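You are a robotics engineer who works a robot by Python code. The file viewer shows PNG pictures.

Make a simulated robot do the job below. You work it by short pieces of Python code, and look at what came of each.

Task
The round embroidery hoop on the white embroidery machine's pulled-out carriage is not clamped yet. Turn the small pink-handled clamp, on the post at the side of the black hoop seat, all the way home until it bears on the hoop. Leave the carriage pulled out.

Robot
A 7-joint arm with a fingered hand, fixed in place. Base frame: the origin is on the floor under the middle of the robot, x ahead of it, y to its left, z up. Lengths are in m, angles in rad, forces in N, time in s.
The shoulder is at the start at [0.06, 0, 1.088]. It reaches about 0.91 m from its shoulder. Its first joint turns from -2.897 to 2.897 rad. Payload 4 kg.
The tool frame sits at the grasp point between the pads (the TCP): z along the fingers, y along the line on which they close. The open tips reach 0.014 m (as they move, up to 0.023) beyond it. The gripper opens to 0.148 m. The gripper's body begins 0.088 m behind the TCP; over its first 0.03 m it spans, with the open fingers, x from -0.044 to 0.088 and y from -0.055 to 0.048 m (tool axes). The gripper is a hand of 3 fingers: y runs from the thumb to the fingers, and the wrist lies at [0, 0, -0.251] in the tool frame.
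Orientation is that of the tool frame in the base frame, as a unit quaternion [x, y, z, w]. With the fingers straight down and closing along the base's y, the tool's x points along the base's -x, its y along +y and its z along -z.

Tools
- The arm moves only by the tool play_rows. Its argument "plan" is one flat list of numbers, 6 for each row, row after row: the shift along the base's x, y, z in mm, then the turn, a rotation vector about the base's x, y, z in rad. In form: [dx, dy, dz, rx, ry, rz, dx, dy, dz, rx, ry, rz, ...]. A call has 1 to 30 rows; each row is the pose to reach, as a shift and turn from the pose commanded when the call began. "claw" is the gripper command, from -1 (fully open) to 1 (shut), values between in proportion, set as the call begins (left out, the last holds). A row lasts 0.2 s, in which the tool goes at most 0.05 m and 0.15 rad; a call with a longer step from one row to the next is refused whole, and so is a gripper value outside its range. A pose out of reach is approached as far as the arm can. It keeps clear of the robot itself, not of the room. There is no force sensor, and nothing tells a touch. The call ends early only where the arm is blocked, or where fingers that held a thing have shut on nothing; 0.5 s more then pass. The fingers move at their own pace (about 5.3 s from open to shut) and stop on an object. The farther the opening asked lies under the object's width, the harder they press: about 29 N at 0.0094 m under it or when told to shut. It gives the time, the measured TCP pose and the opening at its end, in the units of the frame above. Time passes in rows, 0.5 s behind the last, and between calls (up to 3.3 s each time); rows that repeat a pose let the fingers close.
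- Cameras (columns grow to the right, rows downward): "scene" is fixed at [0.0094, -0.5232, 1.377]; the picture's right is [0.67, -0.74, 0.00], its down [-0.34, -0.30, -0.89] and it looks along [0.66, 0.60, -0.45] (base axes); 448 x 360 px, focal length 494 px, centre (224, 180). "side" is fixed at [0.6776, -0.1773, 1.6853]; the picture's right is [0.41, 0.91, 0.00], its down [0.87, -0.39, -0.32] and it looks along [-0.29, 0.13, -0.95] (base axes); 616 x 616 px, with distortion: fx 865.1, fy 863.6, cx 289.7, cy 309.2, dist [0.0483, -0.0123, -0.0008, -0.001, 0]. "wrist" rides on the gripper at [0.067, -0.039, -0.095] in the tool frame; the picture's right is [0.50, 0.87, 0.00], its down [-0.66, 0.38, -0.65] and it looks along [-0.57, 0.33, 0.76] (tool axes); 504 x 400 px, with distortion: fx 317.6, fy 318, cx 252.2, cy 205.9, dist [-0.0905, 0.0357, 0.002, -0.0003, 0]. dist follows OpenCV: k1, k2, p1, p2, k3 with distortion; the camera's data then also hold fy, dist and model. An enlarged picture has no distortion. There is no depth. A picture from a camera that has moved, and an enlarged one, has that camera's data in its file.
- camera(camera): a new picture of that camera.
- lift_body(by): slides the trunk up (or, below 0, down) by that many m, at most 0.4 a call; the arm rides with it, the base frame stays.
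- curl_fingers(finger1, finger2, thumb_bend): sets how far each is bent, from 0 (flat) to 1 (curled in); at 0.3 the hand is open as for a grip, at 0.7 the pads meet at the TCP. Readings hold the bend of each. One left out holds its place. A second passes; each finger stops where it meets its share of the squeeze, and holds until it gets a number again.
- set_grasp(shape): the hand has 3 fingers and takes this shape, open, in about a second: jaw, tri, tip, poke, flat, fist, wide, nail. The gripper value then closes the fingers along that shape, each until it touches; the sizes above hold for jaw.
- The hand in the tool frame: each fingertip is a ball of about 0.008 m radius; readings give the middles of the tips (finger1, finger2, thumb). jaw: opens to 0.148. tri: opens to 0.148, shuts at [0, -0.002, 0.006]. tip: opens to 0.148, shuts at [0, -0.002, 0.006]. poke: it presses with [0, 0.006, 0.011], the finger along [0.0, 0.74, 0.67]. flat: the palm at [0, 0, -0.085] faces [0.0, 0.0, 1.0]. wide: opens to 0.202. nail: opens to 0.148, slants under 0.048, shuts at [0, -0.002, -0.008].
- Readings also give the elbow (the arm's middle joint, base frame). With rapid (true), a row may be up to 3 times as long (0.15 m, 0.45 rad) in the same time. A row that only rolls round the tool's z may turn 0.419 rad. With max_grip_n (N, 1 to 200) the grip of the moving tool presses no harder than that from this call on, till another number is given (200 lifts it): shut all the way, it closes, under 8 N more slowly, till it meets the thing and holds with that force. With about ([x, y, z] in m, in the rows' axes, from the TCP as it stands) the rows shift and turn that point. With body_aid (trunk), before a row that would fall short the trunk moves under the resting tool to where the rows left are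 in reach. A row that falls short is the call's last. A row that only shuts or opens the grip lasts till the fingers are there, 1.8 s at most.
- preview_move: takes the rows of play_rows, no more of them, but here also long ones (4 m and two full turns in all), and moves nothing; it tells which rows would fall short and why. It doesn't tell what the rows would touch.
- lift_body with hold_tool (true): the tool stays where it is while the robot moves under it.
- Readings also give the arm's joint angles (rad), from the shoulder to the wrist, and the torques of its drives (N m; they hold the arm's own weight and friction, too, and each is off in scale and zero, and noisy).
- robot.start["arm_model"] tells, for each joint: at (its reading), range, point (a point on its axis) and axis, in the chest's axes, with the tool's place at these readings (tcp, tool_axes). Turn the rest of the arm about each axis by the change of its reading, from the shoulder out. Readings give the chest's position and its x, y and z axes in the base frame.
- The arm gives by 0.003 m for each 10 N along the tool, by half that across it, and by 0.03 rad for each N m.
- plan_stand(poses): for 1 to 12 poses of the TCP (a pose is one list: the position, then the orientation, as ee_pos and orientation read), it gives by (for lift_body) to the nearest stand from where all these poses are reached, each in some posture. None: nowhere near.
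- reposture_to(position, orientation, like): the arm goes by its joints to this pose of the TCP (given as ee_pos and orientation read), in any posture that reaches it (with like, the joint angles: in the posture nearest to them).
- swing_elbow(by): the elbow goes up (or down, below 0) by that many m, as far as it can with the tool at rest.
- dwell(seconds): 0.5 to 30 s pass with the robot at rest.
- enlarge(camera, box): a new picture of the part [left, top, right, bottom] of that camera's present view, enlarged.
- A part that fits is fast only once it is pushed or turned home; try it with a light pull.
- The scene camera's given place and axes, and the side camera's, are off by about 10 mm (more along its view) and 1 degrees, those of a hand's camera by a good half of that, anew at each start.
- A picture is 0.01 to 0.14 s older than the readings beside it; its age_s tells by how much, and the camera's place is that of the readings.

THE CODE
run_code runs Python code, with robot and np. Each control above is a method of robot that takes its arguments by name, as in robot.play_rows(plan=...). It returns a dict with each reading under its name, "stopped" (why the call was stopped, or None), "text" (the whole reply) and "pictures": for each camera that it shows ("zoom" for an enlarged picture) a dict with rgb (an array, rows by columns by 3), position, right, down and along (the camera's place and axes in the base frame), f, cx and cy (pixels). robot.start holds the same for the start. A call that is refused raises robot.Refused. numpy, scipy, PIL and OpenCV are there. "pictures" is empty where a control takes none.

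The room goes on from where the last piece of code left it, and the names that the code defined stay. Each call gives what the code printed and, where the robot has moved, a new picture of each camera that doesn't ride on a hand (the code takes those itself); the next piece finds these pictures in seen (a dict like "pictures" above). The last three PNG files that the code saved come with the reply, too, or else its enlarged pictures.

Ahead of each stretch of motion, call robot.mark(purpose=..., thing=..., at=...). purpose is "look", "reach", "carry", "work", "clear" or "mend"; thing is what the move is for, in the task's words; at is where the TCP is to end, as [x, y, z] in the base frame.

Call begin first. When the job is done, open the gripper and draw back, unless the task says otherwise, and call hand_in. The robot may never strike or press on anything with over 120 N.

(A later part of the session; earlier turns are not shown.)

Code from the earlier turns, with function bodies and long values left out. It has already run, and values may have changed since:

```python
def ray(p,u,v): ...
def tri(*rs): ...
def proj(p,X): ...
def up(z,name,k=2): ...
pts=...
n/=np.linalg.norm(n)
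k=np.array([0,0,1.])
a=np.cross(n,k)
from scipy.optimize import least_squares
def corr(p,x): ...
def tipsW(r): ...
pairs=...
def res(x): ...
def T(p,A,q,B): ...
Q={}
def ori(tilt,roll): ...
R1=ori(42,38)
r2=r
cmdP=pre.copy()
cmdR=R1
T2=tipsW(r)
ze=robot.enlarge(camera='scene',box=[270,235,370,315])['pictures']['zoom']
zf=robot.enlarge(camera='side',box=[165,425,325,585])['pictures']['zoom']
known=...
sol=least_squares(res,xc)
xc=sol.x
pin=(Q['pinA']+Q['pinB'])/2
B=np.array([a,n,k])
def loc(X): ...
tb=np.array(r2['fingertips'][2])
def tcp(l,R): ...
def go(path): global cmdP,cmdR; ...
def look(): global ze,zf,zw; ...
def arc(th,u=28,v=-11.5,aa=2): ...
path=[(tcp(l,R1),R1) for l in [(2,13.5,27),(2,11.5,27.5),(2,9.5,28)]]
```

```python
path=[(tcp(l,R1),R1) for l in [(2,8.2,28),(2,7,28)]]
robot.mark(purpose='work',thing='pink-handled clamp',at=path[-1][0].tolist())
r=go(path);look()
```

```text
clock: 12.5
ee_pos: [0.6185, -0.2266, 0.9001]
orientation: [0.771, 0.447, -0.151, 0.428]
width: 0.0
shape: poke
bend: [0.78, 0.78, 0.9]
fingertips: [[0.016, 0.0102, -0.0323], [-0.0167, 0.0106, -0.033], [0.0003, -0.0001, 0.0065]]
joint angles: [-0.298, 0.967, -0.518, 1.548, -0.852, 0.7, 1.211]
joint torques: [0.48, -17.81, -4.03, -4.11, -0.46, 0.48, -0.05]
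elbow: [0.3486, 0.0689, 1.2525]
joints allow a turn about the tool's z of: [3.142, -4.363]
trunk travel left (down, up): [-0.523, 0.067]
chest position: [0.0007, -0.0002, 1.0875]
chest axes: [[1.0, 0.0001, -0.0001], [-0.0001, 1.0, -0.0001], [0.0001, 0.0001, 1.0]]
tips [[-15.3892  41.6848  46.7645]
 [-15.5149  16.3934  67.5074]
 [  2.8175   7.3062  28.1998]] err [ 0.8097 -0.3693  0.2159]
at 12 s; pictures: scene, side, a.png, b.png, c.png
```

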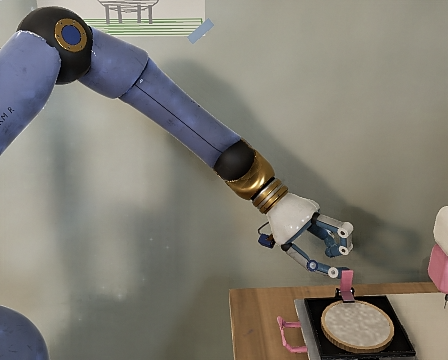

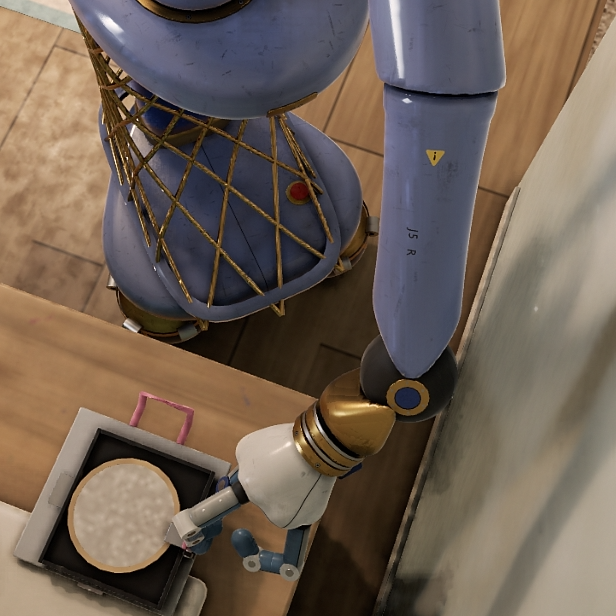

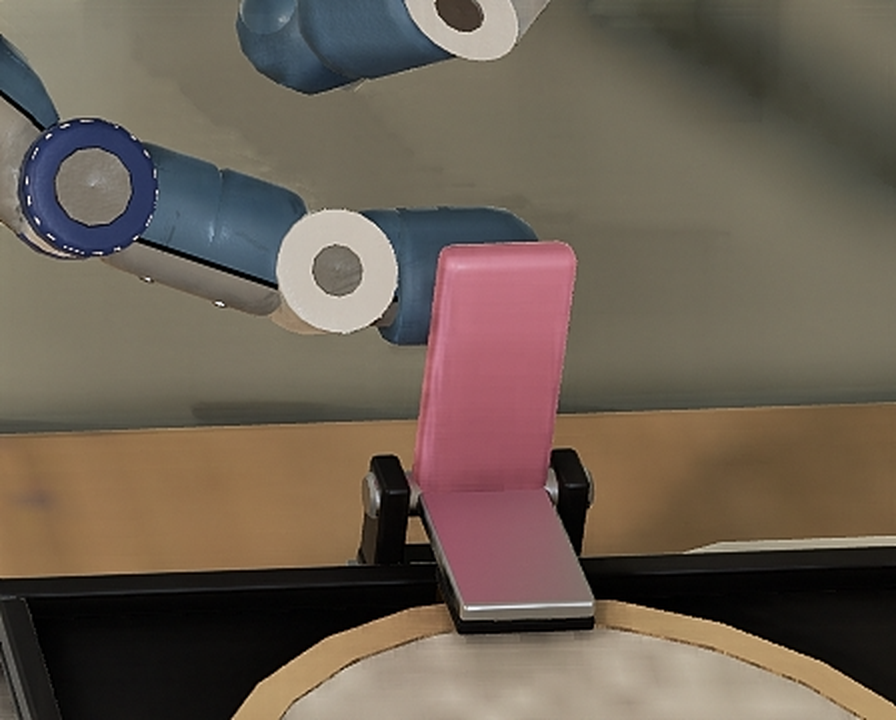

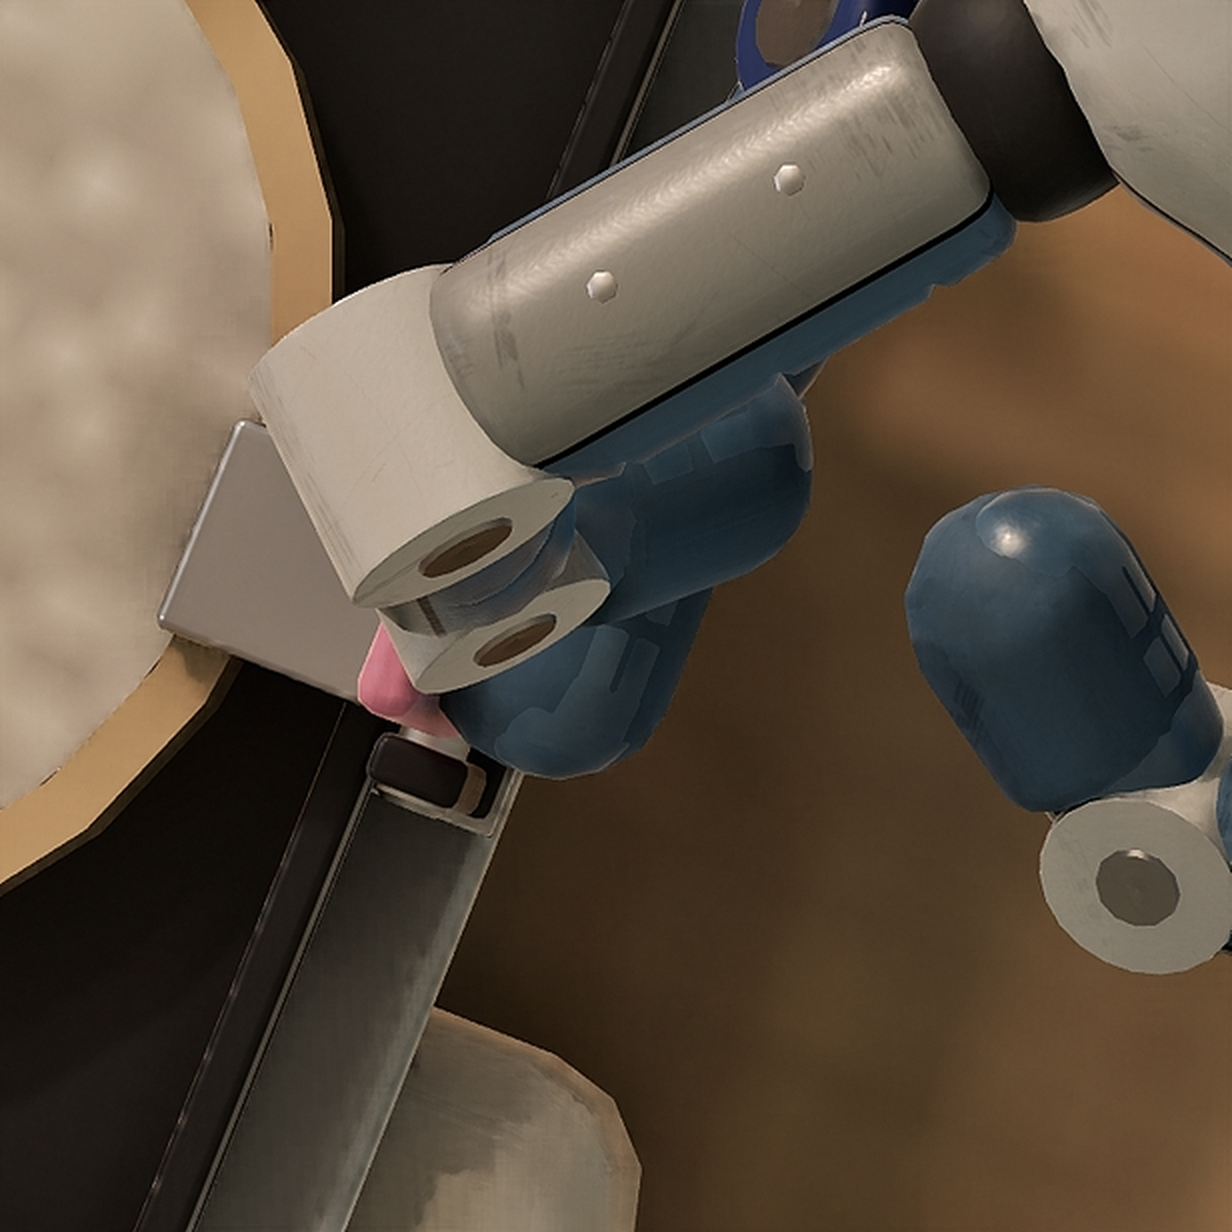

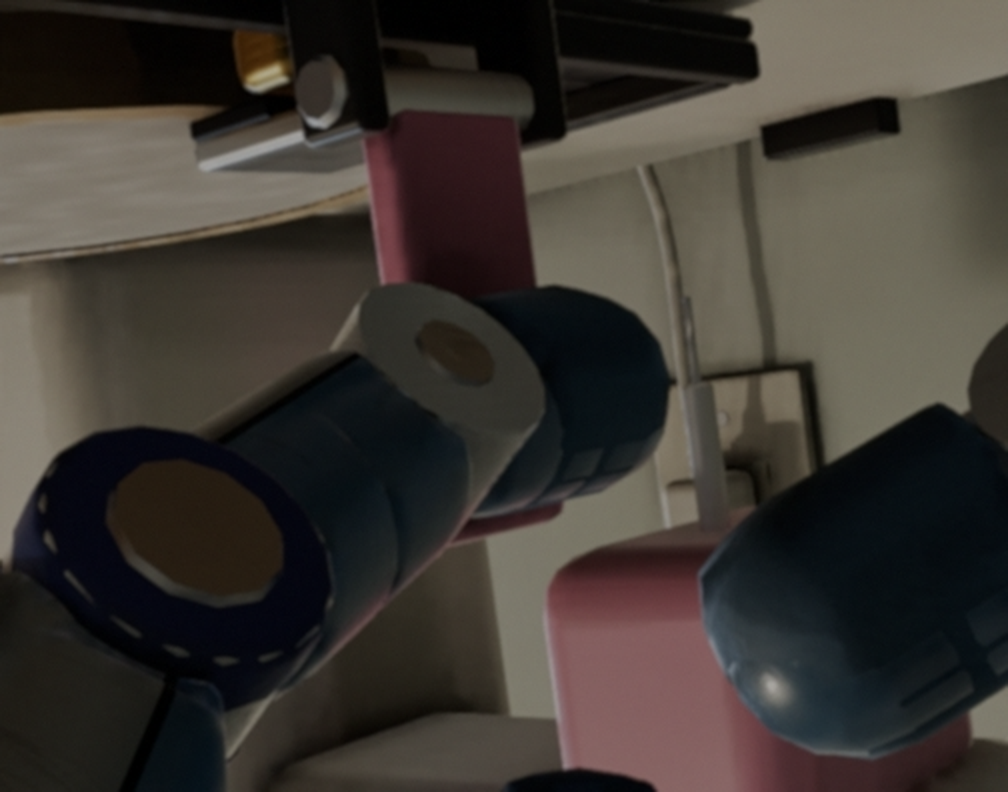

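```python
way=[((1,11,28.5),42,38),((-3,19,32),42,38),((-13,27,43),41,36),((-28,31,62),38,31),((-45,31,86),34,25),((-60,29,110),30,19),((-72,27,130),27,14),((-78,26,140),25,12)]
path=[(tcp(l,ori(t,ro)),ori(t,ro)) for l,t,ro in way]
robot.mark(purpose='clear',thing='pink-handled clamp',at=path[-1][0].tolist())
r=go(path)
if not r['stopped']:
    print(robot.set_grasp(shape='jaw')['text'])
ze=robot.enlarge(camera='scene',box=[305,250,380,310])['pictures']['zoom'];up(ze,'a.png')
zf=robot.enlarge(camera='side',box=[150,485,260,595])['pictures']['zoom'];up(zf,'b.png')
zg=robot.enlarge(camera='side',box=[0,376,240,616])['pictures']['zoom'];up(zg,'c.png')
```

```text
clock: 14.5
ee_pos: [0.5759, -0.1574, 1.0121]
orientation: [0.887, 0.394, -0.012, 0.24]
width: 0.0
shape: poke
bend: [0.78, 0.78, 0.9]
fingertips: [[0.016, 0.0102, -0.0323], [-0.0167, 0.0106, -0.033], [0.0003, -0.0001, 0.0065]]
joint angles: [-0.096, 0.471, -0.265, 1.665, -0.421, 0.824, 0.867]
joint torques: [0.83, -14.03, -0.56, -6.72, -0.22, -0.05, -0.14]
elbow: [0.2448, 0.0091, 1.3725]
joints allow a turn about the tool's z of: [3.142, -4.189]
trunk travel left (down, up): [-0.523, 0.067]
chest position: [0.0007, -0.0001, 1.0875]
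chest axes: [[1.0, 0.0, -0.0001], [0.0, 1.0, -0.0002], [0.0001, 0.0002, 1.0]]
tips [[-84.9761  51.8258 173.7085]
 [-84.9055  20.0274 181.3763]
 [-77.7631  28.1676 138.4058]] err [ 1.6897  1.3945 -1.6062]
clock: 15.4
ee_pos: [0.5759, -0.1578, 1.0125]
orientation: [0.887, 0.393, -0.013, 0.24]
width: 0.1457
shape: jaw
bend: [0.31, 0.31, 0.31]
fingertips: [[0.0699, 0.04, 0.0068], [-0.0692, 0.0396, 0.0063], [0.0004, -0.081, 0.0067]]
joint angles: [-0.096, 0.471, -0.264, 1.663, -0.421, 0.826, 0.866]
joint torques: [0.11, -14.18, -0.84, -6.28, -0.26, -0.11, -0.1]
elbow: [0.2468, 0.0088, 1.3739]
trunk travel left (down, up): [-0.523, 0.067]
chest position: [0.0007, -0.0002, 1.0876]
chest axes: [[1.0, 0.0, -0.0001], [0.0, 1.0, -0.0001], [0.0001, 0.0001, 1.0]]
at 15 s; pictures: scene, side, a.png, b.png, c.png
```

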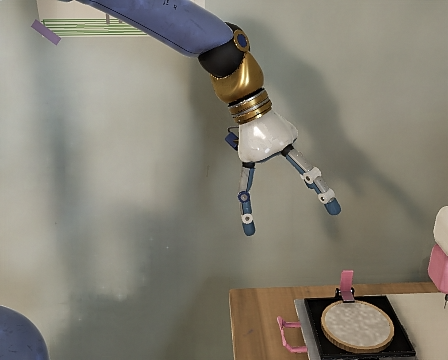

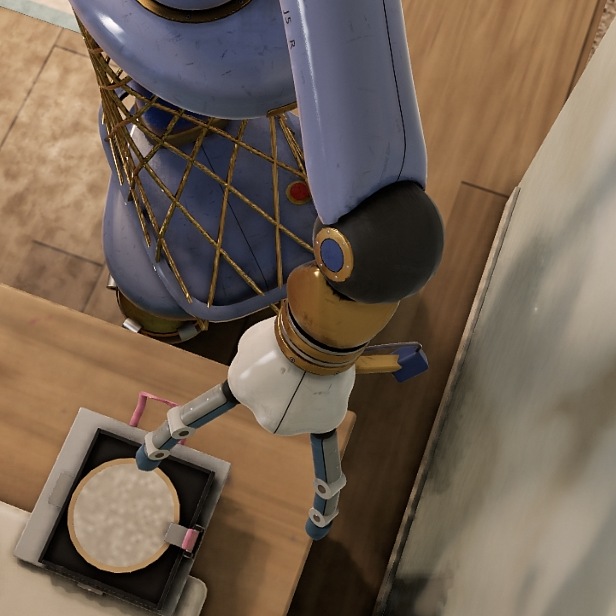

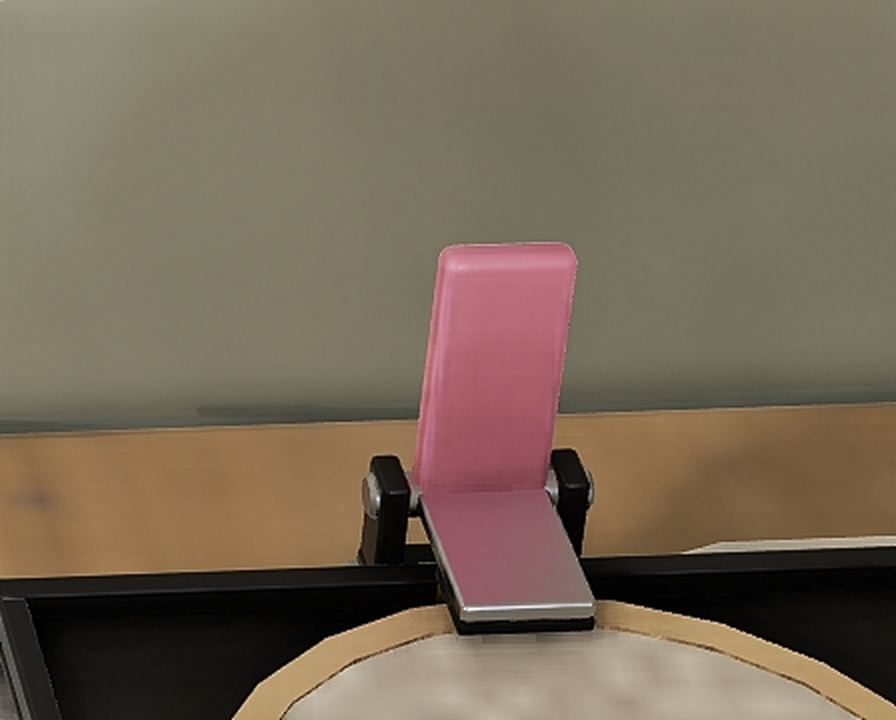

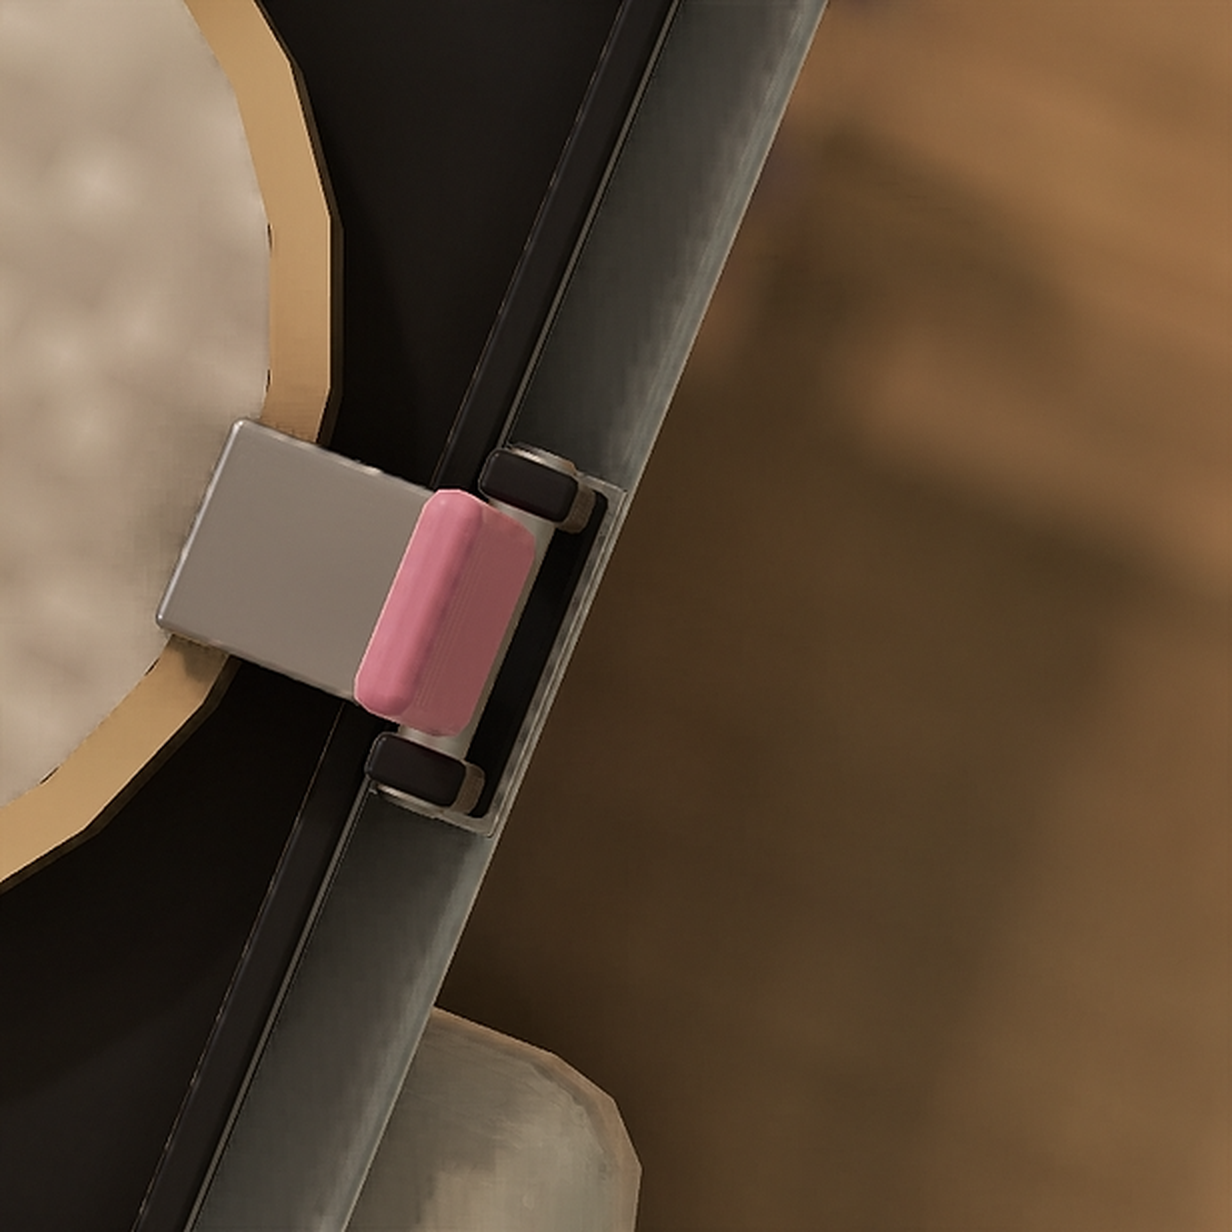

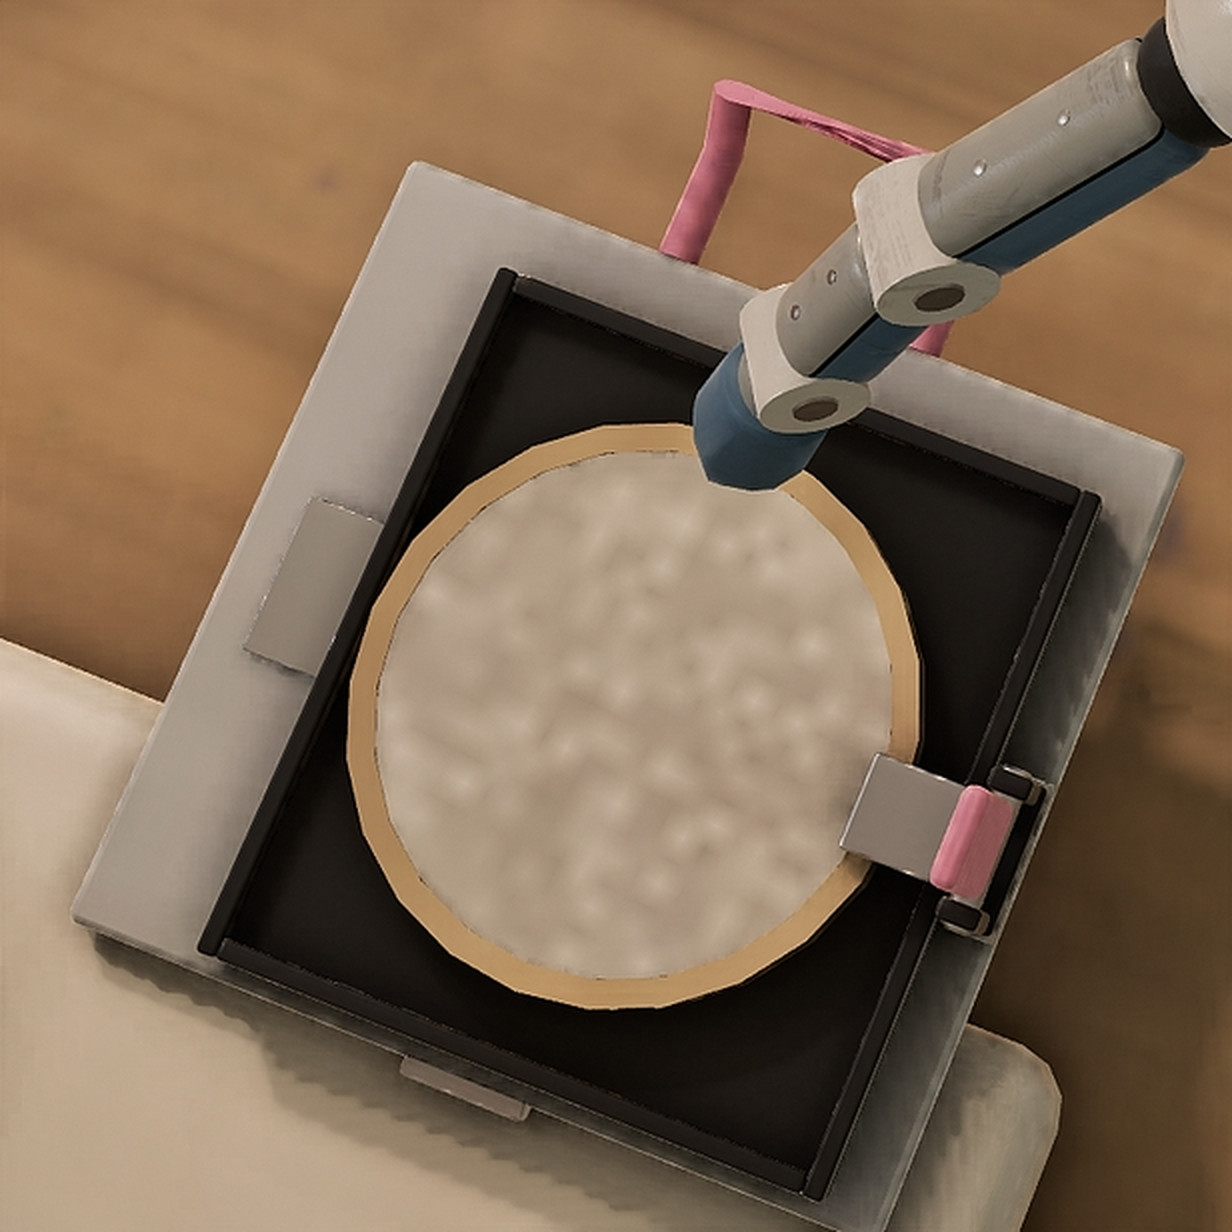

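Request:
hand_in()

```text
Handed in.
```

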